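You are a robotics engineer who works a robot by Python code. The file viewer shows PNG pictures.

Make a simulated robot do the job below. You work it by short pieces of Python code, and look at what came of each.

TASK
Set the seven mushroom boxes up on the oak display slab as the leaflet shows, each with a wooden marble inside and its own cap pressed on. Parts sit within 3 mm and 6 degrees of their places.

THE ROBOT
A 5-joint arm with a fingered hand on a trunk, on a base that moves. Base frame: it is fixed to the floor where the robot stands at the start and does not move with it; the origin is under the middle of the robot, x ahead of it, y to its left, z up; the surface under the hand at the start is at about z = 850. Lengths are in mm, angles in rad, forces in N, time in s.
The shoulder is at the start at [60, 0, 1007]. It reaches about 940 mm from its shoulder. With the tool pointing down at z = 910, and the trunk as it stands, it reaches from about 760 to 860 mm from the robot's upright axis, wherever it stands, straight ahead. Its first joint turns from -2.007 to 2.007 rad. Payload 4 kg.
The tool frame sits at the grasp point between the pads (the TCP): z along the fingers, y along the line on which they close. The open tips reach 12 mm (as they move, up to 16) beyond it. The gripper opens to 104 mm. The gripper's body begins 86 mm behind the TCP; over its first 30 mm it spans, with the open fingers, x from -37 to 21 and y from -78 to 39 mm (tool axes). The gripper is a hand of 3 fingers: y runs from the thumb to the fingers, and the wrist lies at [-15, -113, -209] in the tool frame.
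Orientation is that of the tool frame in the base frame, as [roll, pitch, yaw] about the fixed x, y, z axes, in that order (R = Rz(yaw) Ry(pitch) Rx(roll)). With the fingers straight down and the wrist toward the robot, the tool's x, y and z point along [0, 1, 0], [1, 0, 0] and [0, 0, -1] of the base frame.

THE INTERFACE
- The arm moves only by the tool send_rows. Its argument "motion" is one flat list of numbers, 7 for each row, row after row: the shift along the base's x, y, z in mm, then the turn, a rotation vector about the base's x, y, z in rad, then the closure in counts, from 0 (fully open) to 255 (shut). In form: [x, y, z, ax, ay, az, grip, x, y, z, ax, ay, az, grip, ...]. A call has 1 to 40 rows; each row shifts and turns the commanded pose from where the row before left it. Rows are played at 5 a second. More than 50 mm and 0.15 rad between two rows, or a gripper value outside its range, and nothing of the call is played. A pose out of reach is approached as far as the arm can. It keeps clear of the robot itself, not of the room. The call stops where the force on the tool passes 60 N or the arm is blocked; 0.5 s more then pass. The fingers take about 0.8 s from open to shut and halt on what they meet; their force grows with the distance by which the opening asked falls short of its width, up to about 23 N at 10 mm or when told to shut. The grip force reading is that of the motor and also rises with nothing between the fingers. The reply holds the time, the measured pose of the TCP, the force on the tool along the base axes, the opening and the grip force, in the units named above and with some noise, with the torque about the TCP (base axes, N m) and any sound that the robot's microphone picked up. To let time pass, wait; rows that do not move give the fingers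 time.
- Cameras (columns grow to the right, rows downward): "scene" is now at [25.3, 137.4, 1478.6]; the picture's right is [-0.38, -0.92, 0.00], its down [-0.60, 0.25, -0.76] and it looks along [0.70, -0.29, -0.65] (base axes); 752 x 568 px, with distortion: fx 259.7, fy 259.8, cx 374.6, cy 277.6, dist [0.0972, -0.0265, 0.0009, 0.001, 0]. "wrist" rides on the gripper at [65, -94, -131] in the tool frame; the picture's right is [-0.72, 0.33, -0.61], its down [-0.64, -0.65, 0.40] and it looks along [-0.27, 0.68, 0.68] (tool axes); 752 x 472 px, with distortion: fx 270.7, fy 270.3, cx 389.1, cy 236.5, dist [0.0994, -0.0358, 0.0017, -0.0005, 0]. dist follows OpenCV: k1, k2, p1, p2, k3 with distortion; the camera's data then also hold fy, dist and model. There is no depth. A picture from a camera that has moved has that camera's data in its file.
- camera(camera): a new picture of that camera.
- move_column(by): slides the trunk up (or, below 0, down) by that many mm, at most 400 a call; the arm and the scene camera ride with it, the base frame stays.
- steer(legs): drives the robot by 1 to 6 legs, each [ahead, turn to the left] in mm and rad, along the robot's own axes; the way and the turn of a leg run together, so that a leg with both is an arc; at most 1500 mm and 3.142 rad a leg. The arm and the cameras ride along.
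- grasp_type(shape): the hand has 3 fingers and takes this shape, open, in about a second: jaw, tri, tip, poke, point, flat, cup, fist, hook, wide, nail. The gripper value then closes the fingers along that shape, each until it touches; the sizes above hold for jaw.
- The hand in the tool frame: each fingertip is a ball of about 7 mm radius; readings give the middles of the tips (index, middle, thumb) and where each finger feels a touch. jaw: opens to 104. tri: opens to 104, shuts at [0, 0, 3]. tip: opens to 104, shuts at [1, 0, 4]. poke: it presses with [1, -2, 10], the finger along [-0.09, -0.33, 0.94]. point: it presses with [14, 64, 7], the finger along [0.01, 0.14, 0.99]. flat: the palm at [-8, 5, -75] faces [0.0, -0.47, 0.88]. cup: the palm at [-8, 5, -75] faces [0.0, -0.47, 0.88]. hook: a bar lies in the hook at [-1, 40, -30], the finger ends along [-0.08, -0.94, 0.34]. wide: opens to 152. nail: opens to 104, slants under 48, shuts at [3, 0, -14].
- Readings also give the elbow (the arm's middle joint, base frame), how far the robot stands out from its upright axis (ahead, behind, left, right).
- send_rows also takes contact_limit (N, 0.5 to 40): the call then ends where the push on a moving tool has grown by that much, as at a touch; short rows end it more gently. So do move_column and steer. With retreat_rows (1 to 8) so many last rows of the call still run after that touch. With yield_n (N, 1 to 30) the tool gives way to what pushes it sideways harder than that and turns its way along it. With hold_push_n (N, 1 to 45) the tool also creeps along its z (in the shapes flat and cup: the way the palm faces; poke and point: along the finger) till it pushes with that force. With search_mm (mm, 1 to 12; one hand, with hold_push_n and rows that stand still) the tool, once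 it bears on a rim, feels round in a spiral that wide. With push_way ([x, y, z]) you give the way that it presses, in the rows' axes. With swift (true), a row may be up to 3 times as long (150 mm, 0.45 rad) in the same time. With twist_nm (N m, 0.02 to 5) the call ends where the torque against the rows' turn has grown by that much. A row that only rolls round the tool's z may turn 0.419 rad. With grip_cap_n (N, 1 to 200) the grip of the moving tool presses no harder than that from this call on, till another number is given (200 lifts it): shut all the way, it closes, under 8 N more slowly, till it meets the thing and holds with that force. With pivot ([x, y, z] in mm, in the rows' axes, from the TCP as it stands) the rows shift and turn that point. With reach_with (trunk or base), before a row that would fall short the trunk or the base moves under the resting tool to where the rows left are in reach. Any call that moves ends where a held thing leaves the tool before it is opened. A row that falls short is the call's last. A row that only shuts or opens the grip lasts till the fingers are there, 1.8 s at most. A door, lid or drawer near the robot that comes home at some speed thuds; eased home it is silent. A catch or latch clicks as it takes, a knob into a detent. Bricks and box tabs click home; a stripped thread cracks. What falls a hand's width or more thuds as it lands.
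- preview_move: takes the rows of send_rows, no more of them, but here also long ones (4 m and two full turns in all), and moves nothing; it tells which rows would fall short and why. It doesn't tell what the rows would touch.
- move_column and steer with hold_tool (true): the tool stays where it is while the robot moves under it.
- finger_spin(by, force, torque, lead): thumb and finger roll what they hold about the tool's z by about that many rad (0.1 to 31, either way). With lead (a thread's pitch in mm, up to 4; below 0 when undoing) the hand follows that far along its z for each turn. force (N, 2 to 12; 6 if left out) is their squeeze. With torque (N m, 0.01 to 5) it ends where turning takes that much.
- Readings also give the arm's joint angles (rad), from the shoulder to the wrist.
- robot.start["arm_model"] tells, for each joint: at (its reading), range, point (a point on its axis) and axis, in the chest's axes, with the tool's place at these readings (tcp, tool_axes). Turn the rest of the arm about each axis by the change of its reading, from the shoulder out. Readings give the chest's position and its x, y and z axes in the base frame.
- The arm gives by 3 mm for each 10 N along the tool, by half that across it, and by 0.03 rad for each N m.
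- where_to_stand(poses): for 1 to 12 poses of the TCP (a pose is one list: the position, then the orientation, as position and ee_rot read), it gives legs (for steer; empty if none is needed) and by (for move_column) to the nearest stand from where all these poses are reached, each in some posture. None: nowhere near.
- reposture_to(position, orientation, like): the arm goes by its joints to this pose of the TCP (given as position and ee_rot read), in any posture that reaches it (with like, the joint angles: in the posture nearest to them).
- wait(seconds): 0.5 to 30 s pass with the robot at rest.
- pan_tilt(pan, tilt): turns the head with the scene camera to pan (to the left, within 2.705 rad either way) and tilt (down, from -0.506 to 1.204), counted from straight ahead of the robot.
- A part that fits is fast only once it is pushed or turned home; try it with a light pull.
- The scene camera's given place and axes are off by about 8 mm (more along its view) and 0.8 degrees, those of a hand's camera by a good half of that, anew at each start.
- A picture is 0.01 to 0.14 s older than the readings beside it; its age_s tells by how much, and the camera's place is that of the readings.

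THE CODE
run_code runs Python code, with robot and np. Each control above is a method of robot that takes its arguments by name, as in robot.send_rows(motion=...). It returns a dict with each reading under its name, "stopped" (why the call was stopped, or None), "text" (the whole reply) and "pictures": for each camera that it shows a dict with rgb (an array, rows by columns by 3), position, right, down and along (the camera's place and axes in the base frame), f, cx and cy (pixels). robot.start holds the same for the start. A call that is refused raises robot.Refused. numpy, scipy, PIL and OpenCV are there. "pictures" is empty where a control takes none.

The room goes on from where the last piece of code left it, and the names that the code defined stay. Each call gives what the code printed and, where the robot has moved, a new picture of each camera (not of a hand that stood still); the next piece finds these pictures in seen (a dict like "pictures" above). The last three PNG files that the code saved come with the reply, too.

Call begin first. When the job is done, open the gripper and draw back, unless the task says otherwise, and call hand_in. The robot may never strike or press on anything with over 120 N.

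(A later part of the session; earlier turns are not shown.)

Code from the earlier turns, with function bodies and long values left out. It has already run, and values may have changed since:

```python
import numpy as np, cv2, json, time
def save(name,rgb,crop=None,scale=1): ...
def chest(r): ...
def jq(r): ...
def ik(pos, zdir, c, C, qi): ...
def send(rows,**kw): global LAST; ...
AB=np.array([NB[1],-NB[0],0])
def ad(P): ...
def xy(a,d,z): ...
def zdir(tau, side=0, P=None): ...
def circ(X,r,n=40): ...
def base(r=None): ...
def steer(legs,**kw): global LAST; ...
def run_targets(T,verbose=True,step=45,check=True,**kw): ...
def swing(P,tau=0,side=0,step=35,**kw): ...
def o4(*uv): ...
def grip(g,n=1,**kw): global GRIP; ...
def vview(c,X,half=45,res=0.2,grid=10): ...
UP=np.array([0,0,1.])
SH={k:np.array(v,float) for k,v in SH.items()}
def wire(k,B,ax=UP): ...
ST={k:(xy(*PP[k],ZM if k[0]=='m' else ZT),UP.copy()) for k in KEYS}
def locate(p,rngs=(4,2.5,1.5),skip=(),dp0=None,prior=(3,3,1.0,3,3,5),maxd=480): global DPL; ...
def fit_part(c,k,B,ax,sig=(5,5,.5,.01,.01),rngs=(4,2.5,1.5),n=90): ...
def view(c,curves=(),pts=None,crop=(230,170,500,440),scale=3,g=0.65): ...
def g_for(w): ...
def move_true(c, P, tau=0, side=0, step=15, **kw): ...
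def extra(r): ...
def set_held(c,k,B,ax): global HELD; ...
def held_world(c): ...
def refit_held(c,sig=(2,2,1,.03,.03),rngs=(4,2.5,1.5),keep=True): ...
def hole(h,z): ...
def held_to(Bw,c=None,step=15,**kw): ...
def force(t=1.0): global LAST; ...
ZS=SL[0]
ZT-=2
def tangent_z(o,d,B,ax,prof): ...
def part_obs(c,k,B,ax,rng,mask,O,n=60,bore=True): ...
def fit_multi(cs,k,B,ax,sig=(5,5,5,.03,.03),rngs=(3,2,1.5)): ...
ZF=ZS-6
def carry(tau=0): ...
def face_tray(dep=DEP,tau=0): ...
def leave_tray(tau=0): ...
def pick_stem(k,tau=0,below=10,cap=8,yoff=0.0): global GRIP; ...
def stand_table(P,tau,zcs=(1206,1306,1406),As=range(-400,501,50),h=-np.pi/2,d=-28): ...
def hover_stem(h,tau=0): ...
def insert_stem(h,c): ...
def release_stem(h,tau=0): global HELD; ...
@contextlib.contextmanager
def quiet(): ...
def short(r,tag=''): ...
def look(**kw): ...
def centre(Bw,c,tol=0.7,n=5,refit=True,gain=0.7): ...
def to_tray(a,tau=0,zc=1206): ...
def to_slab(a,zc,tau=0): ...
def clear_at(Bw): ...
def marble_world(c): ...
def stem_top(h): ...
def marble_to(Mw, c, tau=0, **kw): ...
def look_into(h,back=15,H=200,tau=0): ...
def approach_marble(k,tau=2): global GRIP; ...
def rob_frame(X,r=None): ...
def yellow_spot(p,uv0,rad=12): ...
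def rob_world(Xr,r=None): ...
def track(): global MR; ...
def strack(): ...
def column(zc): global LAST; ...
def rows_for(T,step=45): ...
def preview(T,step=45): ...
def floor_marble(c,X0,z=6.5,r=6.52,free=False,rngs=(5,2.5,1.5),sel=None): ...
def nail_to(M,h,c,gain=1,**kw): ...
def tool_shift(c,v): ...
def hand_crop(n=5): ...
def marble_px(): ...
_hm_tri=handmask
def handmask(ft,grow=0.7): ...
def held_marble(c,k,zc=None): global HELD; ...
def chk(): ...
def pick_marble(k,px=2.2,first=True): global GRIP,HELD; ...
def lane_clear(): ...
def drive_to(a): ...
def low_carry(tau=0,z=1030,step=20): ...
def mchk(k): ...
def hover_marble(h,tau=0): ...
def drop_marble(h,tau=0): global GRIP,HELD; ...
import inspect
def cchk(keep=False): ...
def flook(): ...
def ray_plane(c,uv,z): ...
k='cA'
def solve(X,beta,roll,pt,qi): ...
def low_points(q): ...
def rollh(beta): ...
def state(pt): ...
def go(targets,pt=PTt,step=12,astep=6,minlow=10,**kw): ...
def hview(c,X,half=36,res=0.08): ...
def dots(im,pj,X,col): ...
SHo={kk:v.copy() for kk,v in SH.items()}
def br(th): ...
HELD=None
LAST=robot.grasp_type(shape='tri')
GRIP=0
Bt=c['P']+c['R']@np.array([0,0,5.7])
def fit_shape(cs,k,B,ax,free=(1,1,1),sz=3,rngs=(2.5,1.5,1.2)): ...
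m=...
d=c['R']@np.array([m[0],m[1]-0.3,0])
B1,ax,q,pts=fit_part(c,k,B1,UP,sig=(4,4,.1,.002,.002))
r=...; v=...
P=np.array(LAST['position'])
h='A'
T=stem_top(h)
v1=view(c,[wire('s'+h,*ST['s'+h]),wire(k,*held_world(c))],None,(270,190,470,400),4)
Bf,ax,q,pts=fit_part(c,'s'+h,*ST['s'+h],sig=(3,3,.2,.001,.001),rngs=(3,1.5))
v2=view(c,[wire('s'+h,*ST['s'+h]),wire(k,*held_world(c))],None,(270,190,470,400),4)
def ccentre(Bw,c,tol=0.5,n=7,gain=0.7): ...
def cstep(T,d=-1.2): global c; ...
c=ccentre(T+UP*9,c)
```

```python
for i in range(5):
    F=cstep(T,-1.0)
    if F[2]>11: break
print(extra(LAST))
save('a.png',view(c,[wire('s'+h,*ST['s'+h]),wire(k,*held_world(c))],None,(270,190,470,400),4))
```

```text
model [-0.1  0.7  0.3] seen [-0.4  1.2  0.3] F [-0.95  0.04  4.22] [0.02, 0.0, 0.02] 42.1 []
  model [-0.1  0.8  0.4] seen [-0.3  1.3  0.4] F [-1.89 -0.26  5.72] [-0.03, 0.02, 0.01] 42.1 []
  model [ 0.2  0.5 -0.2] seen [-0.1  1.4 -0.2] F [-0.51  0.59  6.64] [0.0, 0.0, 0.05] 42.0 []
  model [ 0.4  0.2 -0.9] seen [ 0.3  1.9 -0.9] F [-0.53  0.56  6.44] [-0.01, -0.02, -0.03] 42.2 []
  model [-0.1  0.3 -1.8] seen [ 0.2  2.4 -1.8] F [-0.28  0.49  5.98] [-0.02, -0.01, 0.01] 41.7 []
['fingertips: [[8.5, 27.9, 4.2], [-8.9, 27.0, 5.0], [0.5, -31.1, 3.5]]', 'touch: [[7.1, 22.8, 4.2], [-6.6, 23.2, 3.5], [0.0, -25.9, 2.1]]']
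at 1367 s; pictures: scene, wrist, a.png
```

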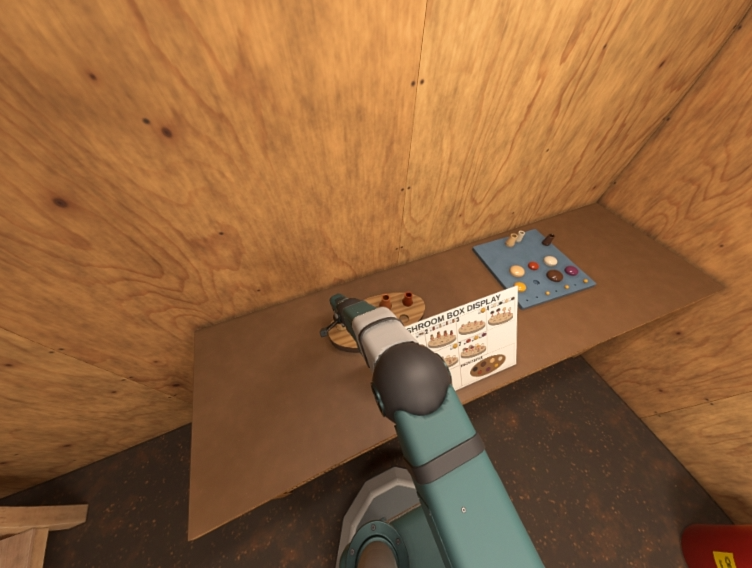

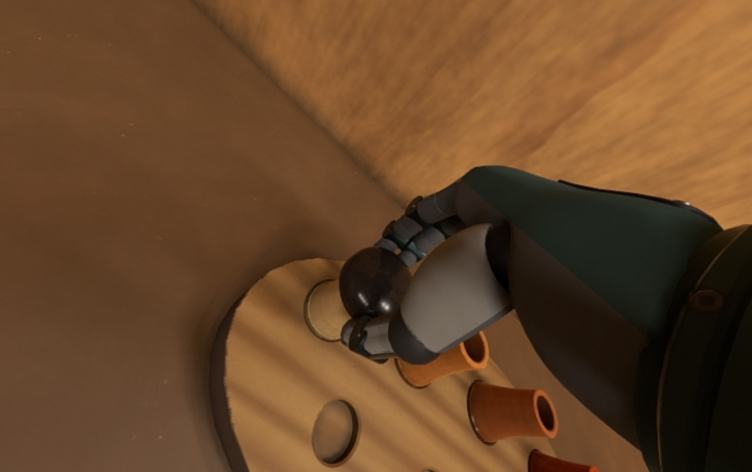

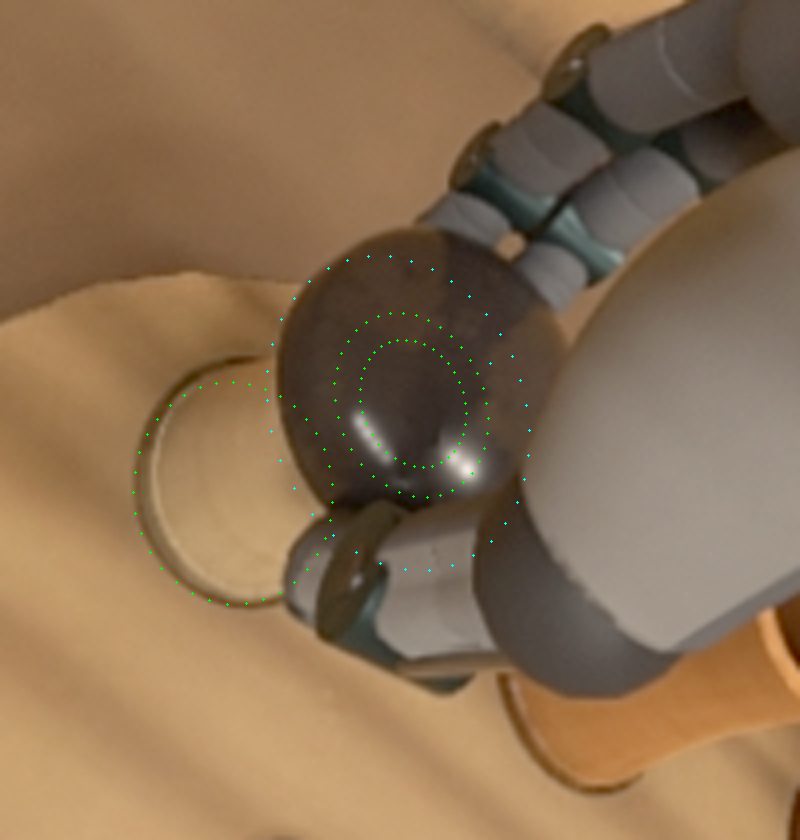

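```python
def stemview(c,h):
    im,pj,el=vview(c,hole(h,ZS+8),32,64/500); im=np.ascontiguousarray(im); dots(im,pj,circ(ST['s'+h][0]+UP*8,SH['s'+h][0],60),(0,255,0)); return im
ims=[]
HELD=(k,HELD[1]-[0,0,2.3],HELD[2])
for d in (3,2,2):
    send([[0,0,d,0,0,0,GRIP]]); F=force(0.8); c=look(); print(ad(held_world(c)[0]-T).round(1),F); ims.append(stemview(c,h))
    if held_world(c)[0][2]-T[2]>3: break
save('a.png',np.hstack(ims))
```

```text
look [95.6, 686.5, 951.9] dp [0.4, 1.4, -0.2] (106, 0.67) F [-0.01, 0.07, 2.66]
[-0.4 -0.2  0.8] [ 0.26 -0.23  2.99]
  look [95.6, 686.3, 953.0] dp [0.1, 0.1, -0.7] (104, 0.65) F [-0.39, 0.0, -0.65]
[-0.4 -0.4  1.9] [-0.1  -0.06 -0.37]
  look [95.4, 686.2, 954.5] dp [-1.4, 0.1, -1.1] (105, 0.66) F [0.14, 0.09, -0.61]
[-0.7 -0.6  3.4] [ 0.25 -0.13 -0.36]
at 1373 s; pictures: scene, wrist, a.png
```

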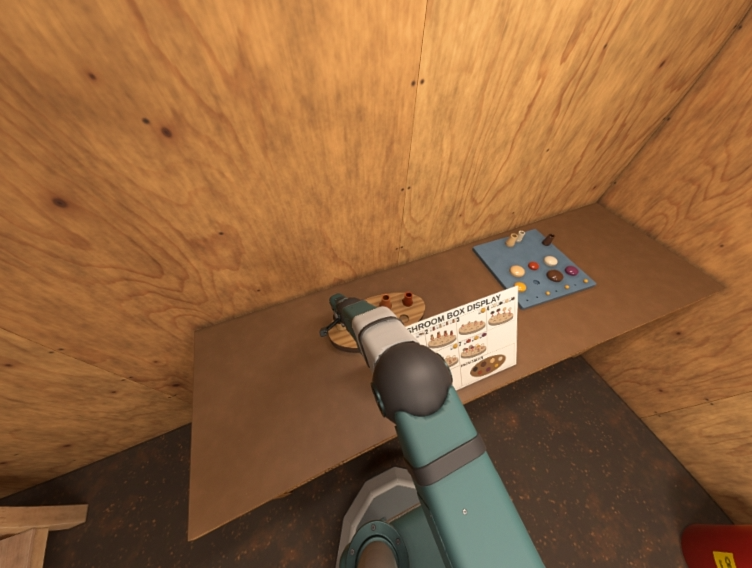

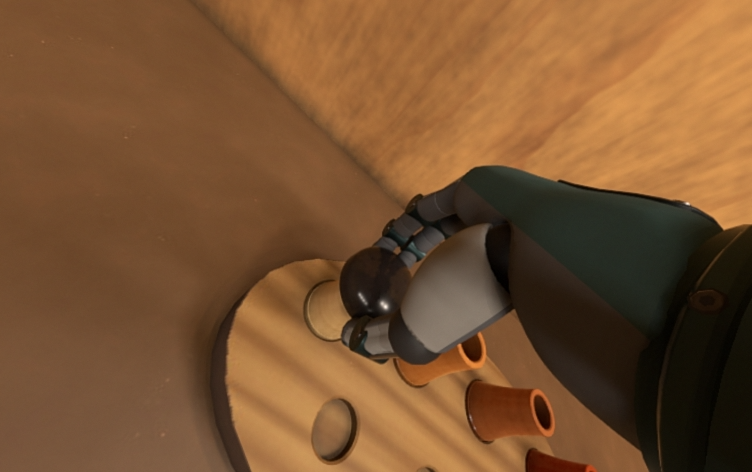

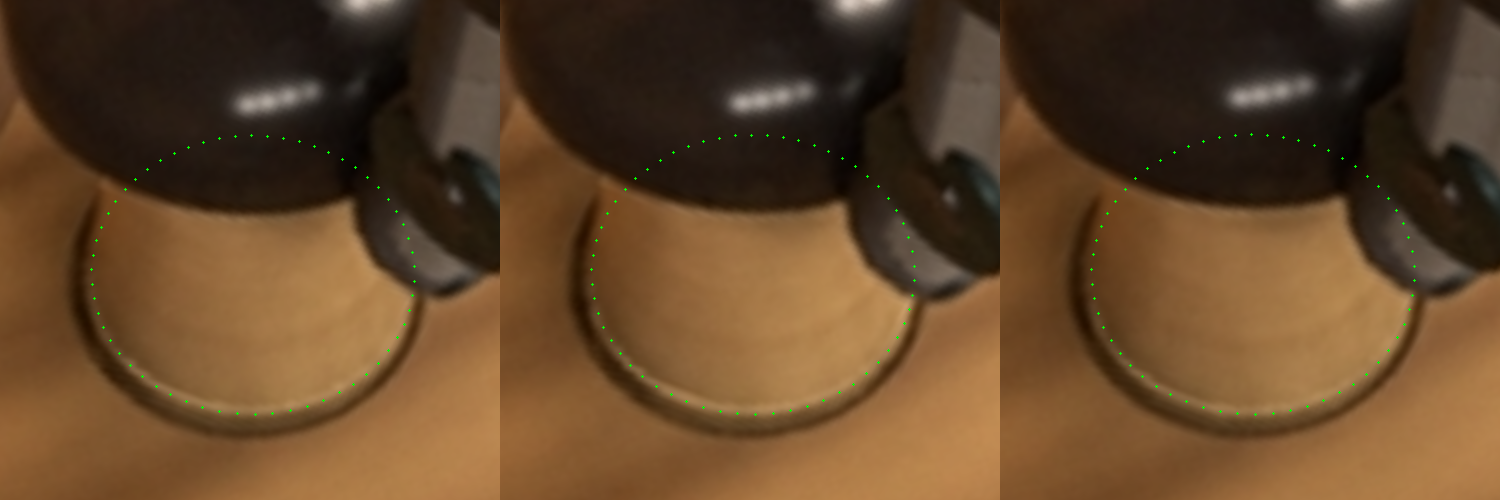

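```python
for i in range(5):
    F=cstep(T,-1.2)
    if F[2]>1.5: break
grip(g_for(2*SH[k][0]+1),2); grip(g_for(2*SH[k][0]+14),2); HELD=None
c1=look(); move_true(c1,c1['P']+UP*32,0,step=10); c2=look()
move_true(c2,c2['P']+UP*25+AB*45,0); c3=look()
Bc,ax,q=fit_multi([c1,c2,c3],k,T+UP*0.5,UP,sig=(3,3,3,.03,.03)); print('CAP',ad(Bc-T).round(1),ad(ax).round(3),q)
move_true(c3,T+UP*80,0)
LAST=robot.grasp_type(shape='poke'); GRIP=0; print(LAST['text'])
c=flook(); save('a.png',np.hstack([view(cc,[wire(k,Bc,ax)],None,(230,190,430,400),3) for cc in (c2,c3,c)]))
```

```text
model [ 0.1 -1.3  2.8] seen [-0.1 -0.6  2.8] F [-0.28  0.24 -0.23] [0.02, 0.0, 0.01] 42.8 []
  model [-0.2 -1.3  1.2] seen [-0.5 -0.8  1.2] F [-0.07 -0.06 -0.22] [-0.02, 0.02, 0.0] 42.3 []
  model [-0.2 -1.2  1.1] seen [-0.4 -0.7  1.1] F [0.05 0.07 1.39] [0.01, 0.01, 0.02] 42.1 []
  model [-0.1 -1.6  0.6] seen [-0.3 -0.8  0.6] F [0.82 1.21 3.83] [0.01, 0.01, -0.01] 41.9 []
  look [96.0, 685.4, 951.6] dp [-0.1, 0.9, -1.7] (107, 0.73) F [-0.03, 0.18, -0.04]
[cl 72] ad[95.4, 687.4, 982.6] t 1384.5 z 982.6 F [-0.4, 0.3, -1.3] open 61.7 gf 0.0  
  look [94.5, 688.0, 982.3] dp [-0.1, 0.9, -0.5] (114, 0.58) F [-0.31, -0.16, -0.02]
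[cl 75] ad[139.7, 685.3, 1006.7] t 1386.2 z 1006.7 F [-0.7, 0.1, 0.7] open 61.7 gf 0.1  
  look [140.9, 686.8, 1006.1] dp [1.6, -0.4, -0.4] (169, 0.57) F [0.3, -0.11, -0.04]
CAP [-0.4 -1.1  1. ] [-0.01  0.01  1.  ] (178, 0.46, [0.28, 0.1, 0.41, 1.67, 1.2])
[cl 98] ad[98.5, 686.6, 1027.3] t 1387.9 z 1027.3 F [0.8, -0.1, 0.5] open 61.7 gf 0.1  
t: 1389.5
position: [681.7, 129.2, 1027.2]
ee_rot: [3.141, 0.002, 1.928]
wrist_force: [0.0, 0.4, -0.6]
wrist_torque: [0.01, -0.01, 0.03]
opening: 0.0
grip_force: 0.1
shape: poke
fingertips: [[0.8, 3.9, 4.3], [-9.3, -4.6, -41.7], [12.7, 3.1, -36.8]]
joint angles: [-1.609, 1.012, 0.0, 1.321, 0.0, 0.162, -0.005]
elbow: [316.3, -19.0, 1454.6]
trunk travel left (down, up): [-819.0, 171.0]
robot x, y, heading: [9.4, -70.7, -1.253]
stands out: [286.0, 286.0, 747.0, 326.0]
chest position: [8.7, -70.5, 1305.6]
chest axes: [[0.3095, -0.9509, 0.0], [0.9509, 0.3095, -0.0003], [0.0002, 0.0001, 1.0]]
head pan, tilt: [1.199, 0.902]
at 1390 s; pictures: scene, wrist, a.png
```

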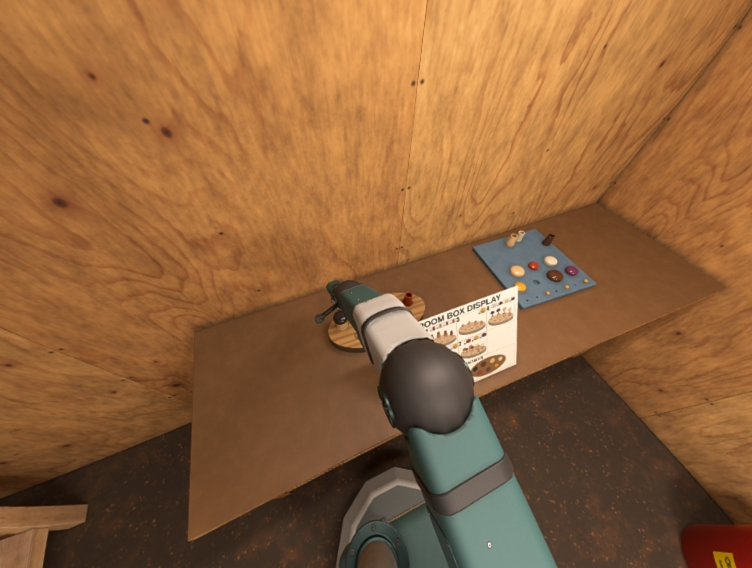

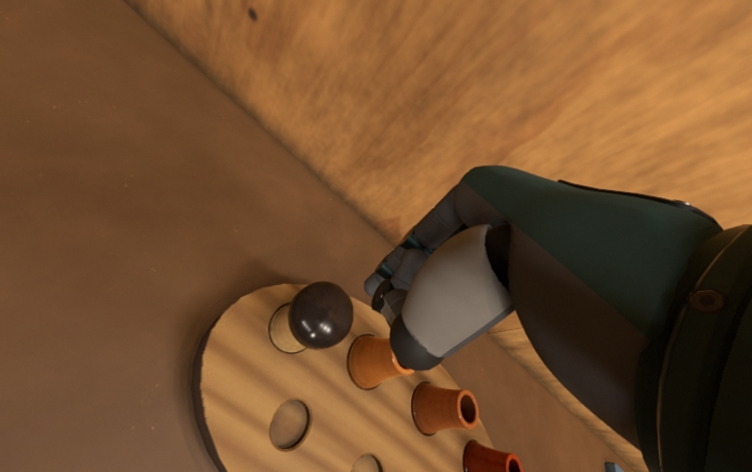

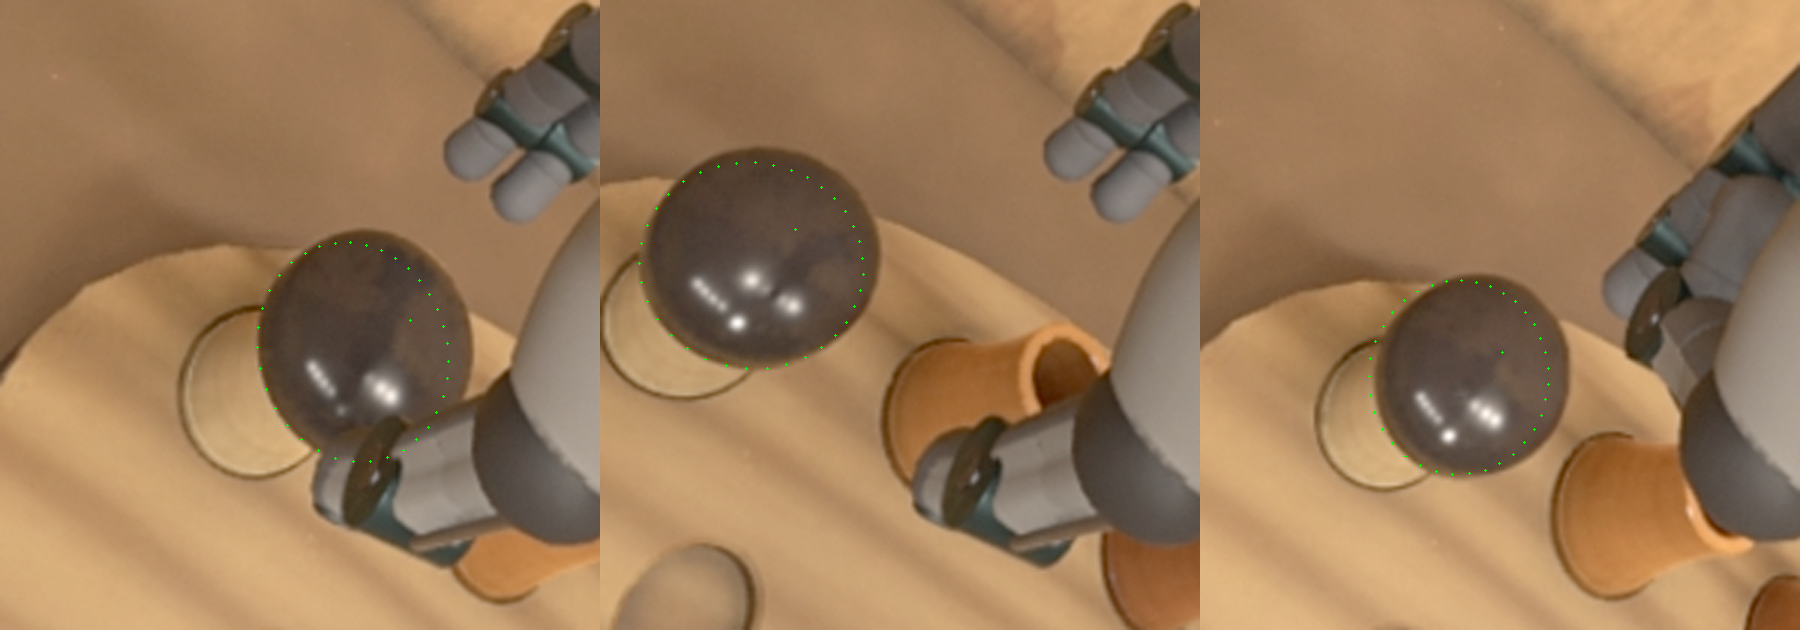

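```python
_hm_old=handmask
def handmask(ft,grow=0.7):
    ft=np.array(ft,float)
    if ft[2,2]<-28:
        m=_hm_tri(np.array([ft[0],[-9,-4,-40],[6,-12,-25]]),grow+3); return m
    return _hm_old(ft,grow)
PK=np.array([0.8,2.5,11.3])
def crown(k,Bc): return Bc+UP*(SH[k][1]+SH[k][2]-1.5)
def poke_to(X,c,tau=0,**kw):
    c_,C_=chest(LAST); P=np.array(X,float)
    for _ in range(3):
        q,R,e=ik(P,zdir(tau,0,P),c_,C_,jq(LAST)); P=X-R@PK
    if c is not None: P=P-c['dp'][:3]
    return run_targets([(P,zdir(tau,0,P))],**kw)
def sounds(r): return [l for l in extra(r) if 'finger' not in l and 'joints' not in l and 'touch' not in l]
Cr=crown(k,Bc); c=look(); poke_to(Cr+UP*15,c,step=12); c=look(); poke_to(Cr+UP*5,c,step=6); c=look()
e=c['P']+c['R']@PK-Cr; print(ad(e).round(1))
if np.linalg.norm(e[:2])>1: send([[-e[0]*.8,-e[1]*.8,0,0,0,0,GRIP]])
for i in range(16):
    r=send([[0,0,-1.5,0,0,0,GRIP]]); s=sounds(r); F=force(0.5); s+=sounds(LAST)
    with quiet(): c=look()
    print(ad(c['P']+c['R']@PK-Cr).round(1),F,LAST['fingertips'][0],[l for l in extra(LAST) if 'touch' in l],s)
    if F[2]>18 or s: break
save('a.png',view(c,[wire(k,Bc)],None,(270,190,470,400),4))
```

```text
look [97.3, 687.0, 1026.9] dp [-0.4, 1.3, 0.0] (134, 0.51) F [-0.3, 0.08, -0.12]
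[cl 76] ad[95.9, 682.9, 993.1] t 1391.6 z 993.1 F [0.6, -1.1, -0.3] open 0.0 gf 0.1  
  look [95.8, 682.5, 992.7] dp [0.4, 0.4, -0.3] (117, 0.55) F [0.16, 0.06, -0.17]
[cl 70] ad[96.4, 682.6, 985.0] t 1392.7 z 985.0 F [-0.7, 0.1, 0.8] open 0.0 gf 0.0  
  look [95.9, 683.3, 984.6] dp [0.1, 0.6, -0.1] (114, 0.55) F [-0.07, -0.1, 0.25]
[-0.6  0.   6. ]
[0.2 0.  4.5] [ 0.2  -0.06  0.08] [2.5, -0.3, 3.1] [] []
[-0.6  0.6  2.2] [0.09 0.06 0.06] [2.5, -0.3, 3.1] [] []
[-1.  -0.1  1.5] [0.67 0.08 0.57] [2.5, -0.3, 3.1] [] []
[-1.4  0.   1. ] [0.01 0.16 1.64] [0.7, -0.1, 3.6] ['touch: [[4.5, 4.6, 10.7], -, -]'] []
[-1.2 -0.1  1.2] [-0.54  1.01  4.85] [0.7, -0.1, 3.6] ['touch: [[4.1, 3.8, 11.3], -, -]'] []
[-1.2  0.4  1.3] [-0.61  0.79  5.73] [1.6, 1.6, 2.8] ['touch: [[3.7, 3.9, 11.1], -, -]'] []
[-1.7  0.6  1. ] [-1.03 -0.91  9.15] [2.1, 0.9, 2.8] ['touch: [[4.1, 3.8, 10.5], -, -]'] []
[-1.6  1.2  1.3] [-1.41 -0.29 12.19] [2.3, -0.2, 3.1] ['touch: [[4.1, 3.1, 11.5], -, -]'] []
[-1.7  1.2  1. ] [-0.69 -0.7  15.48] [2.3, -0.2, 3.1] ['touch: [[3.3, 4.5, 10.4], -, -]'] []
[-1.8  2.3  0.7] [-1.55 -0.95 18.21] [2.0, 1.1, 1.8] ['touch: [[4.1, 2.2, 10.5], -, -]'] []
at 1408 s; pictures: scene, wrist, a.png
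```

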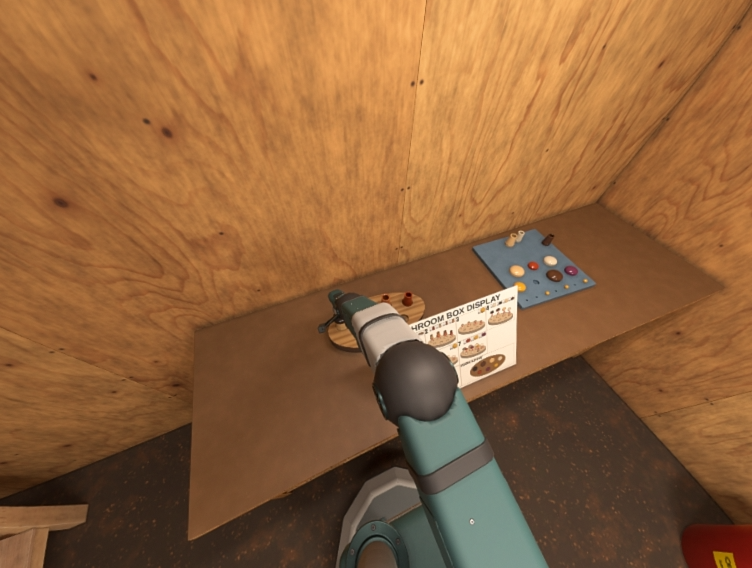

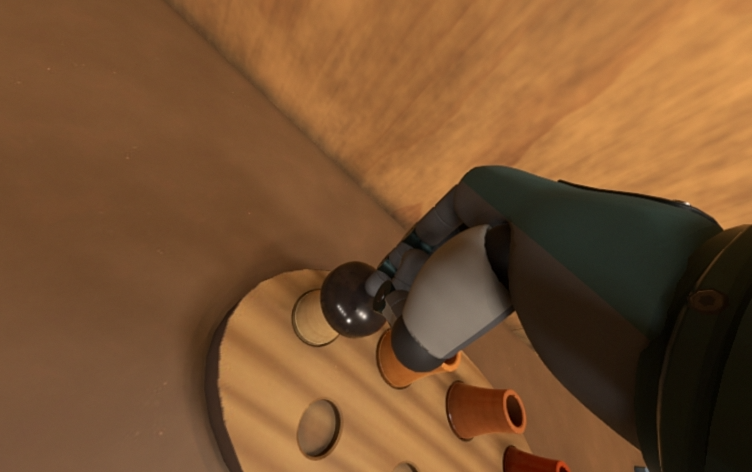

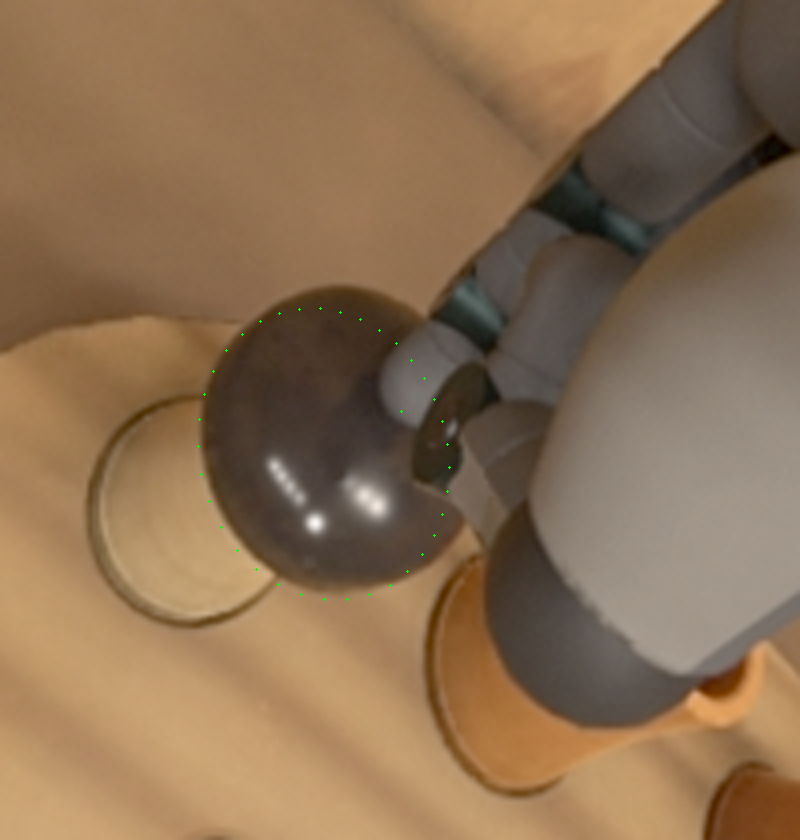

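```python
send([[0,0,3,0,0,0,GRIP]]*4+[[0,0,10,0,0,0,GRIP]]*4); c1=look()
LAST=robot.grasp_type(shape='tri'); GRIP=0; grip(g_for(2*SH[k][0]+10),3)
c2=look(); move_true(c2,T+UP*32,0,step=10); c3=look()
Bc2,ax,q=fit_multi([c2,c3],k,T+UP*0.5,UP,sig=(3,3,3,.01,.01)); print('CAP',ad(Bc2-T).round(1),ad(ax).round(3),q)
def pull_test(h,Bc,c,tau=0,lift=4):
    global HELD
    k='c'+h; G=Bc+UP*6.5
    for i in range(3):
        move_true(c,c['P']+(G-c['P'])*(1 if i==0 else .7),tau,step=8,verbose=False); c=look()
        if np.linalg.norm((G-c['P'])[:2])<0.9 and abs((G-c['P'])[2])<1.2: break
    grip(255,4,grip_cap_n=10); print(extra(LAST)[:2]); c0=look(); ims=[stemview(c0,h)]
    send([[0,0,lift/2,0,0,0,GRIP]]*2); F=force(0.8); c=look(); print('lift',round(c['P'][2]-c0['P'][2],1),F); ims.append(stemview(c,h))
    save('a.png',np.hstack(ims)); return c0,c
c0,c=pull_test(h,Bc2*[1,1,0]+UP*(T[2]+.5),c3)
```

```text
look [97.3, 683.2, 1023.2] dp [0.6, -0.3, -0.4] (127, 0.54) F [-0.46, -0.17, 0.39]
  look [97.2, 683.2, 1023.1] dp [0.6, -0.4, -0.4] (137, 0.56) F [-0.04, -0.04, -0.16]
[cl 69] ad[94.1, 687.4, 977.6] t 1415.1 z 977.6 F [-0.1, 0.1, -0.1] open 59.9 gf 0.0  
  look [94.1, 687.6, 977.4] dp [0.5, 0.3, -0.5] (114, 0.6) F [-0.18, -0.49, -0.07]
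CAP [-0.5  0.2  0.8] [-0.  0.  1.] (134, 0.39, [0.35, 0.11, 0.52, 0.93, 0.9])
  look [95.3, 686.0, 952.6] dp [0.5, 1.0, -0.8] (105, 0.66) F [0.19, -0.34, 0.06]
  look [95.2, 686.3, 953.1] dp [-0.3, 1.3, -0.2] (107, 0.63) F [0.18, 0.18, 0.16]
['fingertips: [[9.0, 27.9, 3.5], [-8.9, 27.9, 4.1], [0.3, -29.8, 2.9]]', 'touch: [[6.0, 24.0, 2.5], [-6.9, 23.8, 2.8], [-0.2, -24.7, 1.9]]']
  look [95.2, 686.3, 953.2] dp [-0.3, 1.2, -0.0] (104, 0.63) F [-0.44, 0.22, 0.16]
  look [95.0, 686.8, 956.6] dp [-0.0, 0.7, 0.3] (104, 0.62) F [-0.75, -0.18, -1.03]
lift 3.4 [-0.95 -0.2  -1.04]
at 1422 s; pictures: scene, wrist, a.png
```

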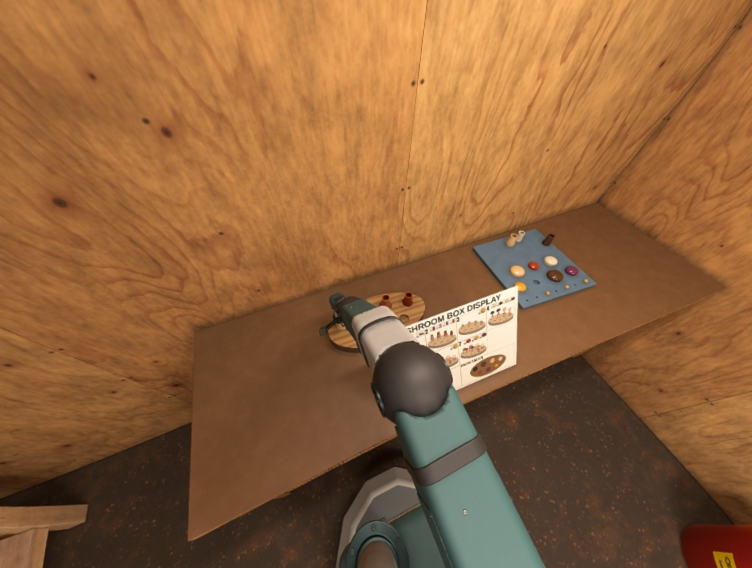

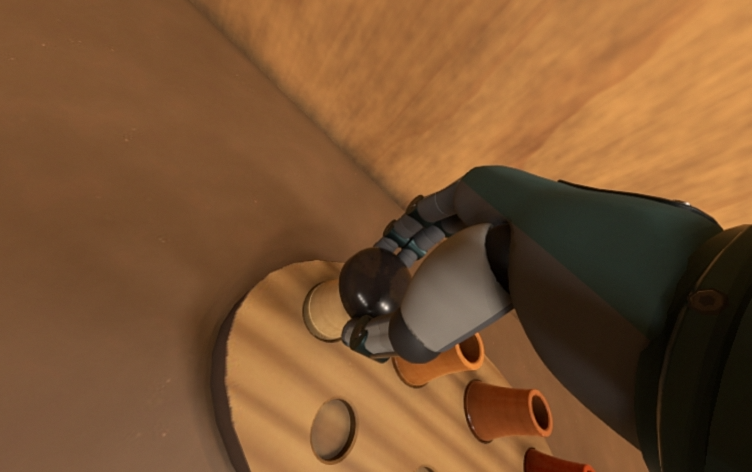

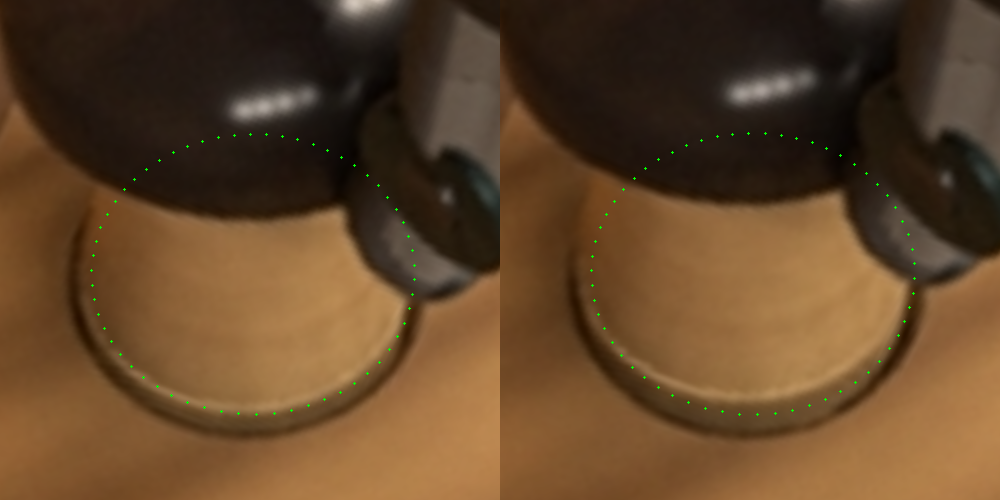

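```python
DONE={}
def set_back(h,tau=0):
    global c
    k='c'+h
    for i in range(8):
        send([[0,0,-1.2,0,0,0,GRIP]]); F=force(0.5); print('   ',LAST['position'][2],F)
        if F[2]>1.2: break
    grip(g_for(2*SH[k][0]+1),2); grip(g_for(2*SH[k][0]+14),2)
    c1=look(); move_true(c1,c1['P']+UP*32,tau,step=10); c2=look()
    move_true(c2,c2['P']+UP*25+AB*45,tau); c3=look(); c=c3
    T=hole(h,ZF+SH['s'+h][1]); Bc,ax,q=fit_multi([c1,c2,c3],k,T+UP*0.5,UP,sig=(3,3,3,.02,.02)); print('CAP',h,'off the seat axis',ad(Bc-T).round(1),ad(ax).round(3),q)
    DONE[k]=(Bc,UP.copy()); ST[k]=(Bc,UP.copy())
    save('a.png',np.hstack([stemview(c2,h),stemview(c3,h)]))
_loc=inspect.getsource(locate)
exec(_loc.replace("(useslab and (ad(B)[0]>640 or k[0]=='s'))","useslab"))
set_back('A')
```

```text
957.0 [-1.13 -0.59 -0.08]
    955.4 [-0.83 -0.4   0.27]
    954.6 [-1.11 -0.22  0.16]
    953.7 [-0.99 -0.74  0.03]
    953.4 [-0.9  -1.04  1.98]
  look [95.1, 687.0, 951.5] dp [-1.5, 0.3, -0.2] (105, 0.66) F [0.04, -0.06, -0.03]
[cl 73] ad[96.2, 685.8, 984.6] t 1431.1 z 984.6 F [-0.4, 0.2, 0.6] open 63.8 gf 0.0  
  look [95.4, 686.1, 983.7] dp [-0.1, 0.9, -0.8] (119, 0.61) F [-0.17, -0.04, -0.41]
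[cl 74] ad[139.8, 686.1, 1007.9] t 1432.8 z 1007.9 F [-1.2, 0.4, -0.3] open 63.8 gf 0.0  
  look [140.3, 687.6, 1007.7] dp [1.4, 0.1, 0.0] (161, 0.56) F [-0.48, -0.1, 0.06]
CAP A off the seat axis [0.1 0.9 0.9] [-0.01  0.01  1.  ] (180, 0.47, [0.28, 0.1, 0.4, 1.42, 1.08])
at 1433 s; pictures: scene, wrist, a.png
```

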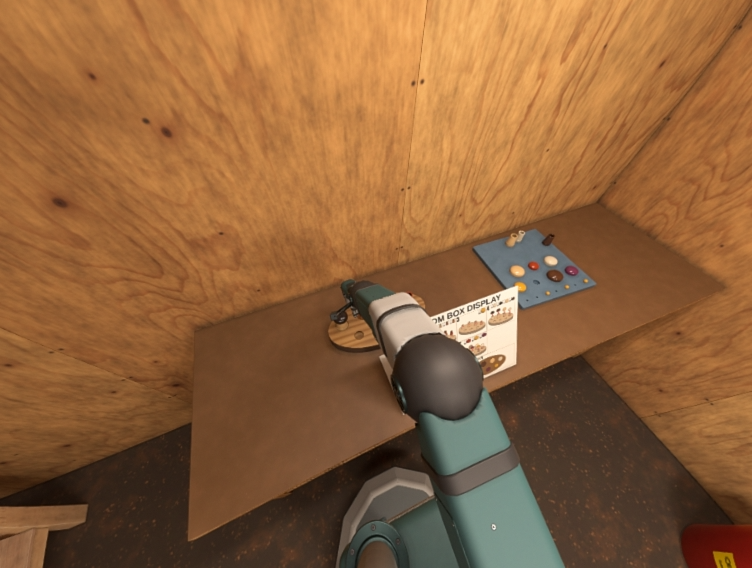

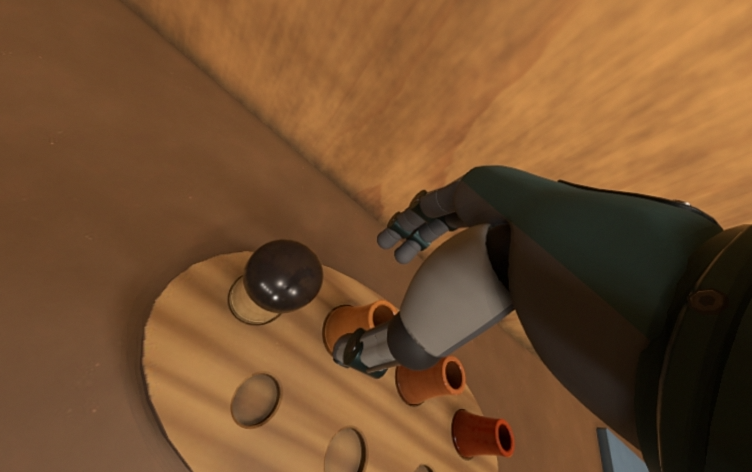

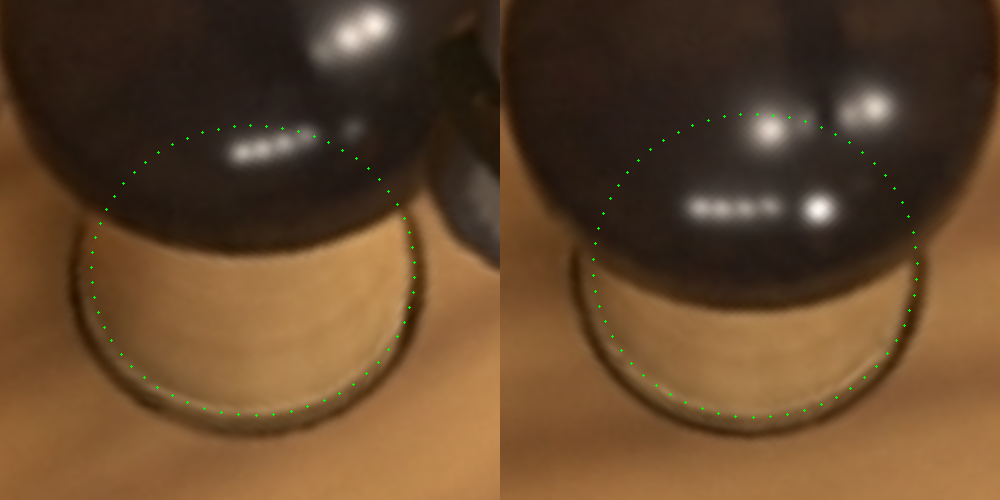

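```python
def touch_down(z0,n=7,st=1.2,Fz=0.8):
    for i in range(n):
        send([[0,0,-st,0,0,0,GRIP]]); F=force(0.5)
        if F[2]>Fz: break
    print('   touched',i,F,[l for l in extra(LAST) if 'touch' in l]); return F
def hop_cap(k,spot,tau=-1,marg=8):
    global c,HELD
    B=ST[k][0]; grip(g_for(2*SH[k][0]+marg),3)
    with quiet():
        swing(B+UP*60,tau,step=25); c=look(); Bf,ax,q,pts=fit_part(c,k,B,UP)
        assert np.linalg.norm((Bf-B)[:2])<2 and q[0]>20,(ad(Bf-B),q); B=Bf*[1,1,0]+UP*ZT
        move_true(c,B+UP*28,tau); c=look(); G=B+UP*15.5
        r=move_true(c,G,tau,contact_limit=3); assert not r['stopped']; c=look()
        for i in range(3):
            e=G-c['P']
            if np.linalg.norm(e[:2])<0.8: break
            send([list(e*0.7)+[0,0,0,GRIP]]); c=look()
    touch_down(ZT,Fz=1.2); c=look(); print('   tcp over tray',round(c['P'][2]-ZT,1)); assert c['P'][2]-ZT<12.6
    r=grip(255,4,grip_cap_n=7); print(extra(r)[:2],r['opening'])
    with quiet(): c=look(skip=(k,)); Bf,ax,q,pts=fit_part(c,k,B,UP,sig=(4,4,.3,.02,.02))
    set_held(c,k,Bf,ax); v1=view(c,[wire(k,Bf,ax)],pts,(270,190,470,400),3)
    send([[0,0,2.3,0,0,0,GRIP]]*5); c=look(); B_,a_,v=refit_held(c,sig=(2,2,.7,.03,.03),keep=False); assert B_[2]-ZT>7.3 and not LAST['stopped']
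    S=xy(spot[0],spot[1],0); P=c['P']+(S-B_)*[1,1,0]; r=move_true(c,P,tau,step=5); assert not r['stopped']
    touch_down(ZT,Fz=0.8); c=look(); B_,a_=held_world(c); print('   cap base over tray',round(B_[2]-ZT,1))
    grip(g_for(2*SH[k][0]+1),2); grip(g_for(2*SH[k][0]+marg),2); HELD=None
    c=look(); Bf,ax,q,pts=fit_part(c,k,B_*[1,1,0]+UP*(ZT+6.2),UP,sig=(3,3,.2,.005,.005)); ST[k]=(Bf,UP.copy()); print('   stands',ad(Bf).round(1),q)
    save('a.png',np.hstack([v1,view(c,[wire(k,Bf,ax)],pts,(270,190,470,400),3)]))
def shake(amps=(10,22)):
    for amp in amps:
        r=send([[amp*.5,0,0,0,0,0,GRIP],[-amp*.5,0,0,0,0,0,GRIP],[0,amp*.5,0,0,0,0,GRIP],[0,-amp*.5,0,0,0,0,GRIP],[0,0,amp,0,0,0,GRIP],[0,0,-amp,0,0,0,GRIP]]); assert not r['stopped']
def regrip_cap(k,tau=0,dz=6.7,cap=10):
    global c
    B=ST[k][0]; G=B+UP*dz
    for i in range(4):
        e=G-c['P']
        if i and np.linalg.norm(e[:2])<0.8 and abs(e[2])<0.8: break
        with quiet():
            if i==0: move_true(c,G,tau,step=4)
            else: send([list(e*0.7)+[0,0,0,GRIP]])
            c=look()
    print('   ',(c['R'].T@(B-c['P'])).round(1),LAST['mean force'])
    r=grip(255,4,grip_cap_n=cap); print(extra(r)[:2],r['opening'])
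    with quiet(): c=look(skip=(k,)); Bf,ax,q,pts=fit_part(c,k,B,UP,sig=(4,4,.2,.01,.01))
    set_held(c,k,Bf,ax); send([[0,0,3,0,0,0,GRIP]]*2); cchk(); shake((12,)); v=cchk(); save('b.png',v)
k='cB'; low_carry(); drive_to(977-60); hop_cap(k,(940,580))
```

```text
[cl 86] ad[140.3, 686.7, 1031.1] t 1434.1 z 1031.1 F [0.5, 0.6, 0.2] open 63.8 gf 0.2  
[cl 85] ad[140.8, 685.9, 1030.8] t 1434.6 z 1030.8 F [-0.3, 0.5, 0.0] open 63.8 gf 0.2  
steer [[0.0, 0.009]] -> [67.108, -15.162, -1.578]  [692.6, 95.0, 1030.5] 1435.3
steer [[282.356, 0.0]] -> [354.246, -15.942, -1.572]  [783.7, -170.1, 1031.3] 1437.5
steer [[281.377, 0.0]] -> [630.233, -19.033, -1.587]  [870.6, -440.3, 1031.3] 1439.8
steer [[0.0, 0.028]] -> [628.904, -19.212, -1.553]  [865.8, -419.9, 1031.3] 1440.9
steer [[286.767, 0.0]] -> [912.68, -13.45, -1.56]  [964.0, -691.7, 1031.6] 1443.1
   touched 3 [-0.33  0.13  2.28] ['touch: [-, -, [4.0, -45.4, 11.3]]']
  look [977.0, 583.8, 880.0] dp [-0.9, 0.6, -0.1] (224, 0.47) F [-0.45, 0.47, 1.98]
   tcp over tray 11.2
['fingertips: [[8.7, 31.1, 3.8], [-8.8, 31.1, 4.2], [-0.2, -35.9, 2.6]]', 'touch: [[7.2, 26.7, 4.6], [-8.3, 25.9, 3.7], [1.1, -33.5, 6.4]]'] 51.2
  held cB [-0.4 -1.3 11.3] [-0.    0.01 -1.  ]
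  look [976.9, 586.1, 890.6] dp [-0.2, -0.3, -1.2] (211, 0.47) F [0.13, -0.22, -0.42]
  fit (38, 0.34) base [977.1 585.3 879.5] axis [ 0.   -0.02  1.  ]
[cl 254] ad[941.0, 579.1, 893.6] t 1460.5 z 893.6 F [-0.5, -0.1, 0.5] open 50.3 gf 6.7  
   touched 5 [-0.39  0.11  2.65] ['touch: [[8.5, 25.4, 2.9], [-8.1, 25.3, 4.2], [-0.1, -31.9, 3.5]]']
  look [939.5, 579.0, 885.5] dp [0.2, 1.0, -0.7] (184, 0.4) F [-0.09, 0.24, 2.45]
   cap base over tray 5.4
  look [939.5, 579.3, 884.3] dp [0.1, 0.1, 0.2] (183, 0.38) F [0.09, -0.17, -0.47]
   stands [939.8 578.6 874.9] (39, 0.32)
at 1470 s; pictures: scene, wrist, a.png
```

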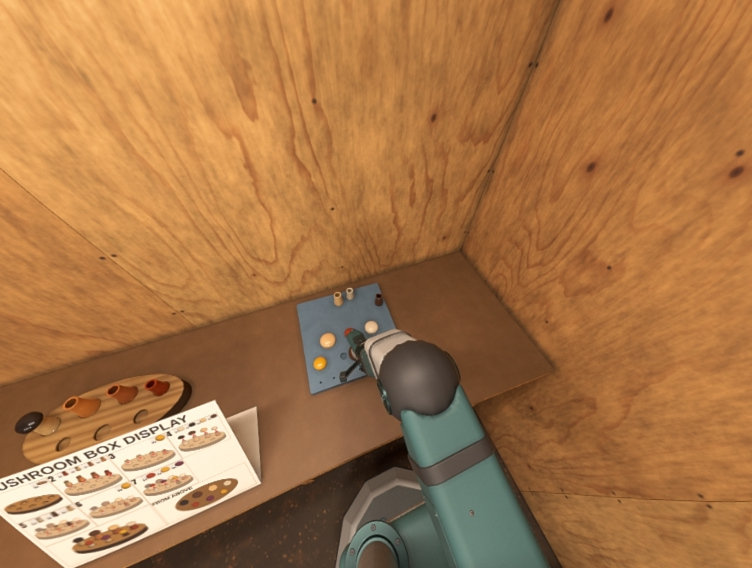

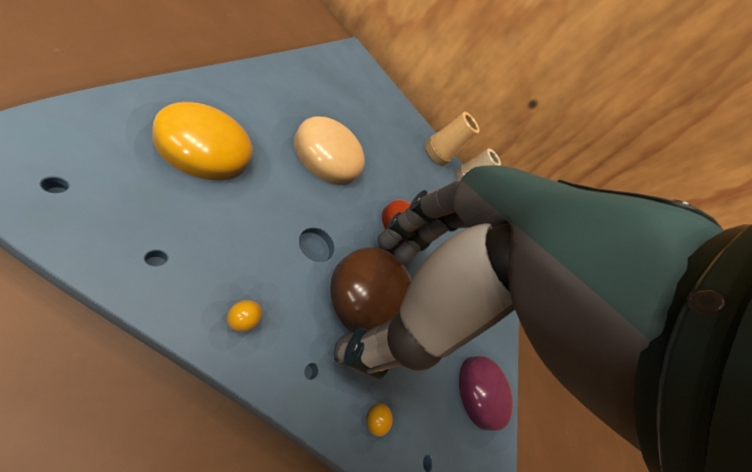

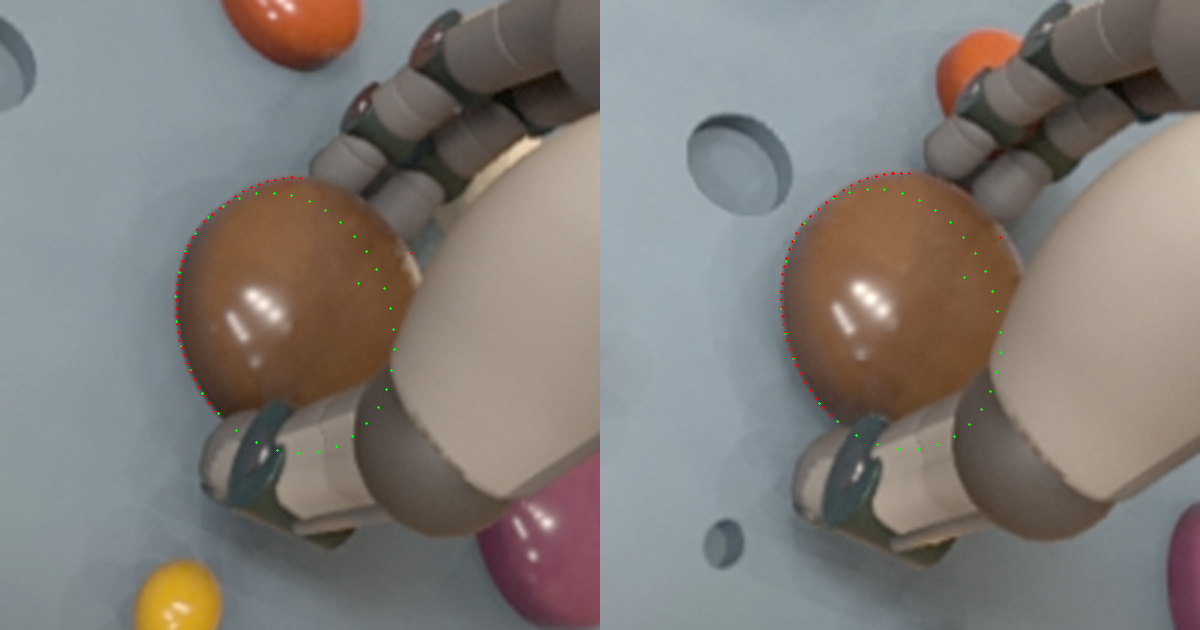

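```python
def hover_cap(h):
    global c,T
    k='c'+h; T=stem_top(h)
    with quiet():
        held_to(T+UP*52,step=12); c=look(); Bf,ax,q,pts=fit_part(c,'s'+h,*ST['s'+h],sig=(3,3,.2,.001,.001),rngs=(3,1.5))
    print('  stem',ad(Bf-ST['s'+h][0]).round(1),q, 'clear',clear_at(T)[:2])
    v1=view(c,[wire('s'+h,*ST['s'+h]),wire(k,*held_world(c))],None,(270,190,470,400),4)
    with quiet(): held_to(T+UP*20,c,step=10); c=look()
    c=ccentre(T+UP*8.5,c)
    save('a.png',np.hstack([v1,view(c,[wire('s'+h,*ST['s'+h]),wire(k,*held_world(c))],None,(270,190,470,400),4)]))
def carry_cap(a,tau=0):
    with quiet():
        P=np.array(LAST['position']); P[2]=1030; run_targets([(P,zdir(tau,0,P))],step=14); low_carry(tau,step=14)
    cchk()
    with quiet(): drive_to(a)
    print(base()); cchk()
regrip_cap(k); carry_cap(170); h='B'; hover_cap(h)
```

```text
[-0.1 -0.5  7.2] [-0.06, 0.17, 0.02]
['fingertips: [[9.6, 32.4, 4.1], [-9.1, 31.2, 4.2], [-0.1, -33.6, 2.5]]', 'touch: [[7.6, 26.6, 2.7], [-8.6, 27.0, 2.7], [1.4, -28.3, 2.1]]'] 49.9
  held cB [0.3 1.  7.1] [-0.   -0.01 -1.  ]
   cap in tool [0.2 0.8 7.1] [-0.   -0.01 -1.  ] model [0.3 1.  7.1] [-0.   -0.01 -1.  ] open 49.5 9.9
   cap in tool [0.2 0.8 7.1] [-0.01 -0.   -1.  ] model [0.3 1.  7.1] [-0.   -0.01 -1.  ] open 49.5 10.0
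   cap in tool [0.4 1.  6.9] [-0.01 -0.01 -1.  ] model [0.3 1.  7.1] [-0.   -0.01 -1.  ] open 49.5 10.3
[166.07 -10.47  -1.59]
   cap in tool [0.3 0.8 7.2] [-0.01  0.   -1.  ] model [0.3 1.  7.1] [-0.   -0.01 -1.  ] open 49.8 10.3
  stem [-0.1 -0.3  0. ] (35, 0.42) clear ((np.float64(44.40338046664008), 'fore'), array([ 0.3, -0.2]))
   err [-0.2 -1.2 11.2] held [0.3 0.9 7.1] [-0.   -0.01 -1.  ] axis [ 0. -0.  1.] (130, 0.68)
   err [ 0.3  1.3 -0.7] held [0.3 1.  7.1] [-0.   -0.01 -1.  ] axis [0. 0. 1.] (122, 0.67)
   err [-0.4 -0.2 -0.1] held [0.4 1.  7.1] [-0.   -0.01 -1.  ] axis [0. 0. 1.] (125, 0.67)
at 1493 s; pictures: scene, wrist, b.png, a.png
```

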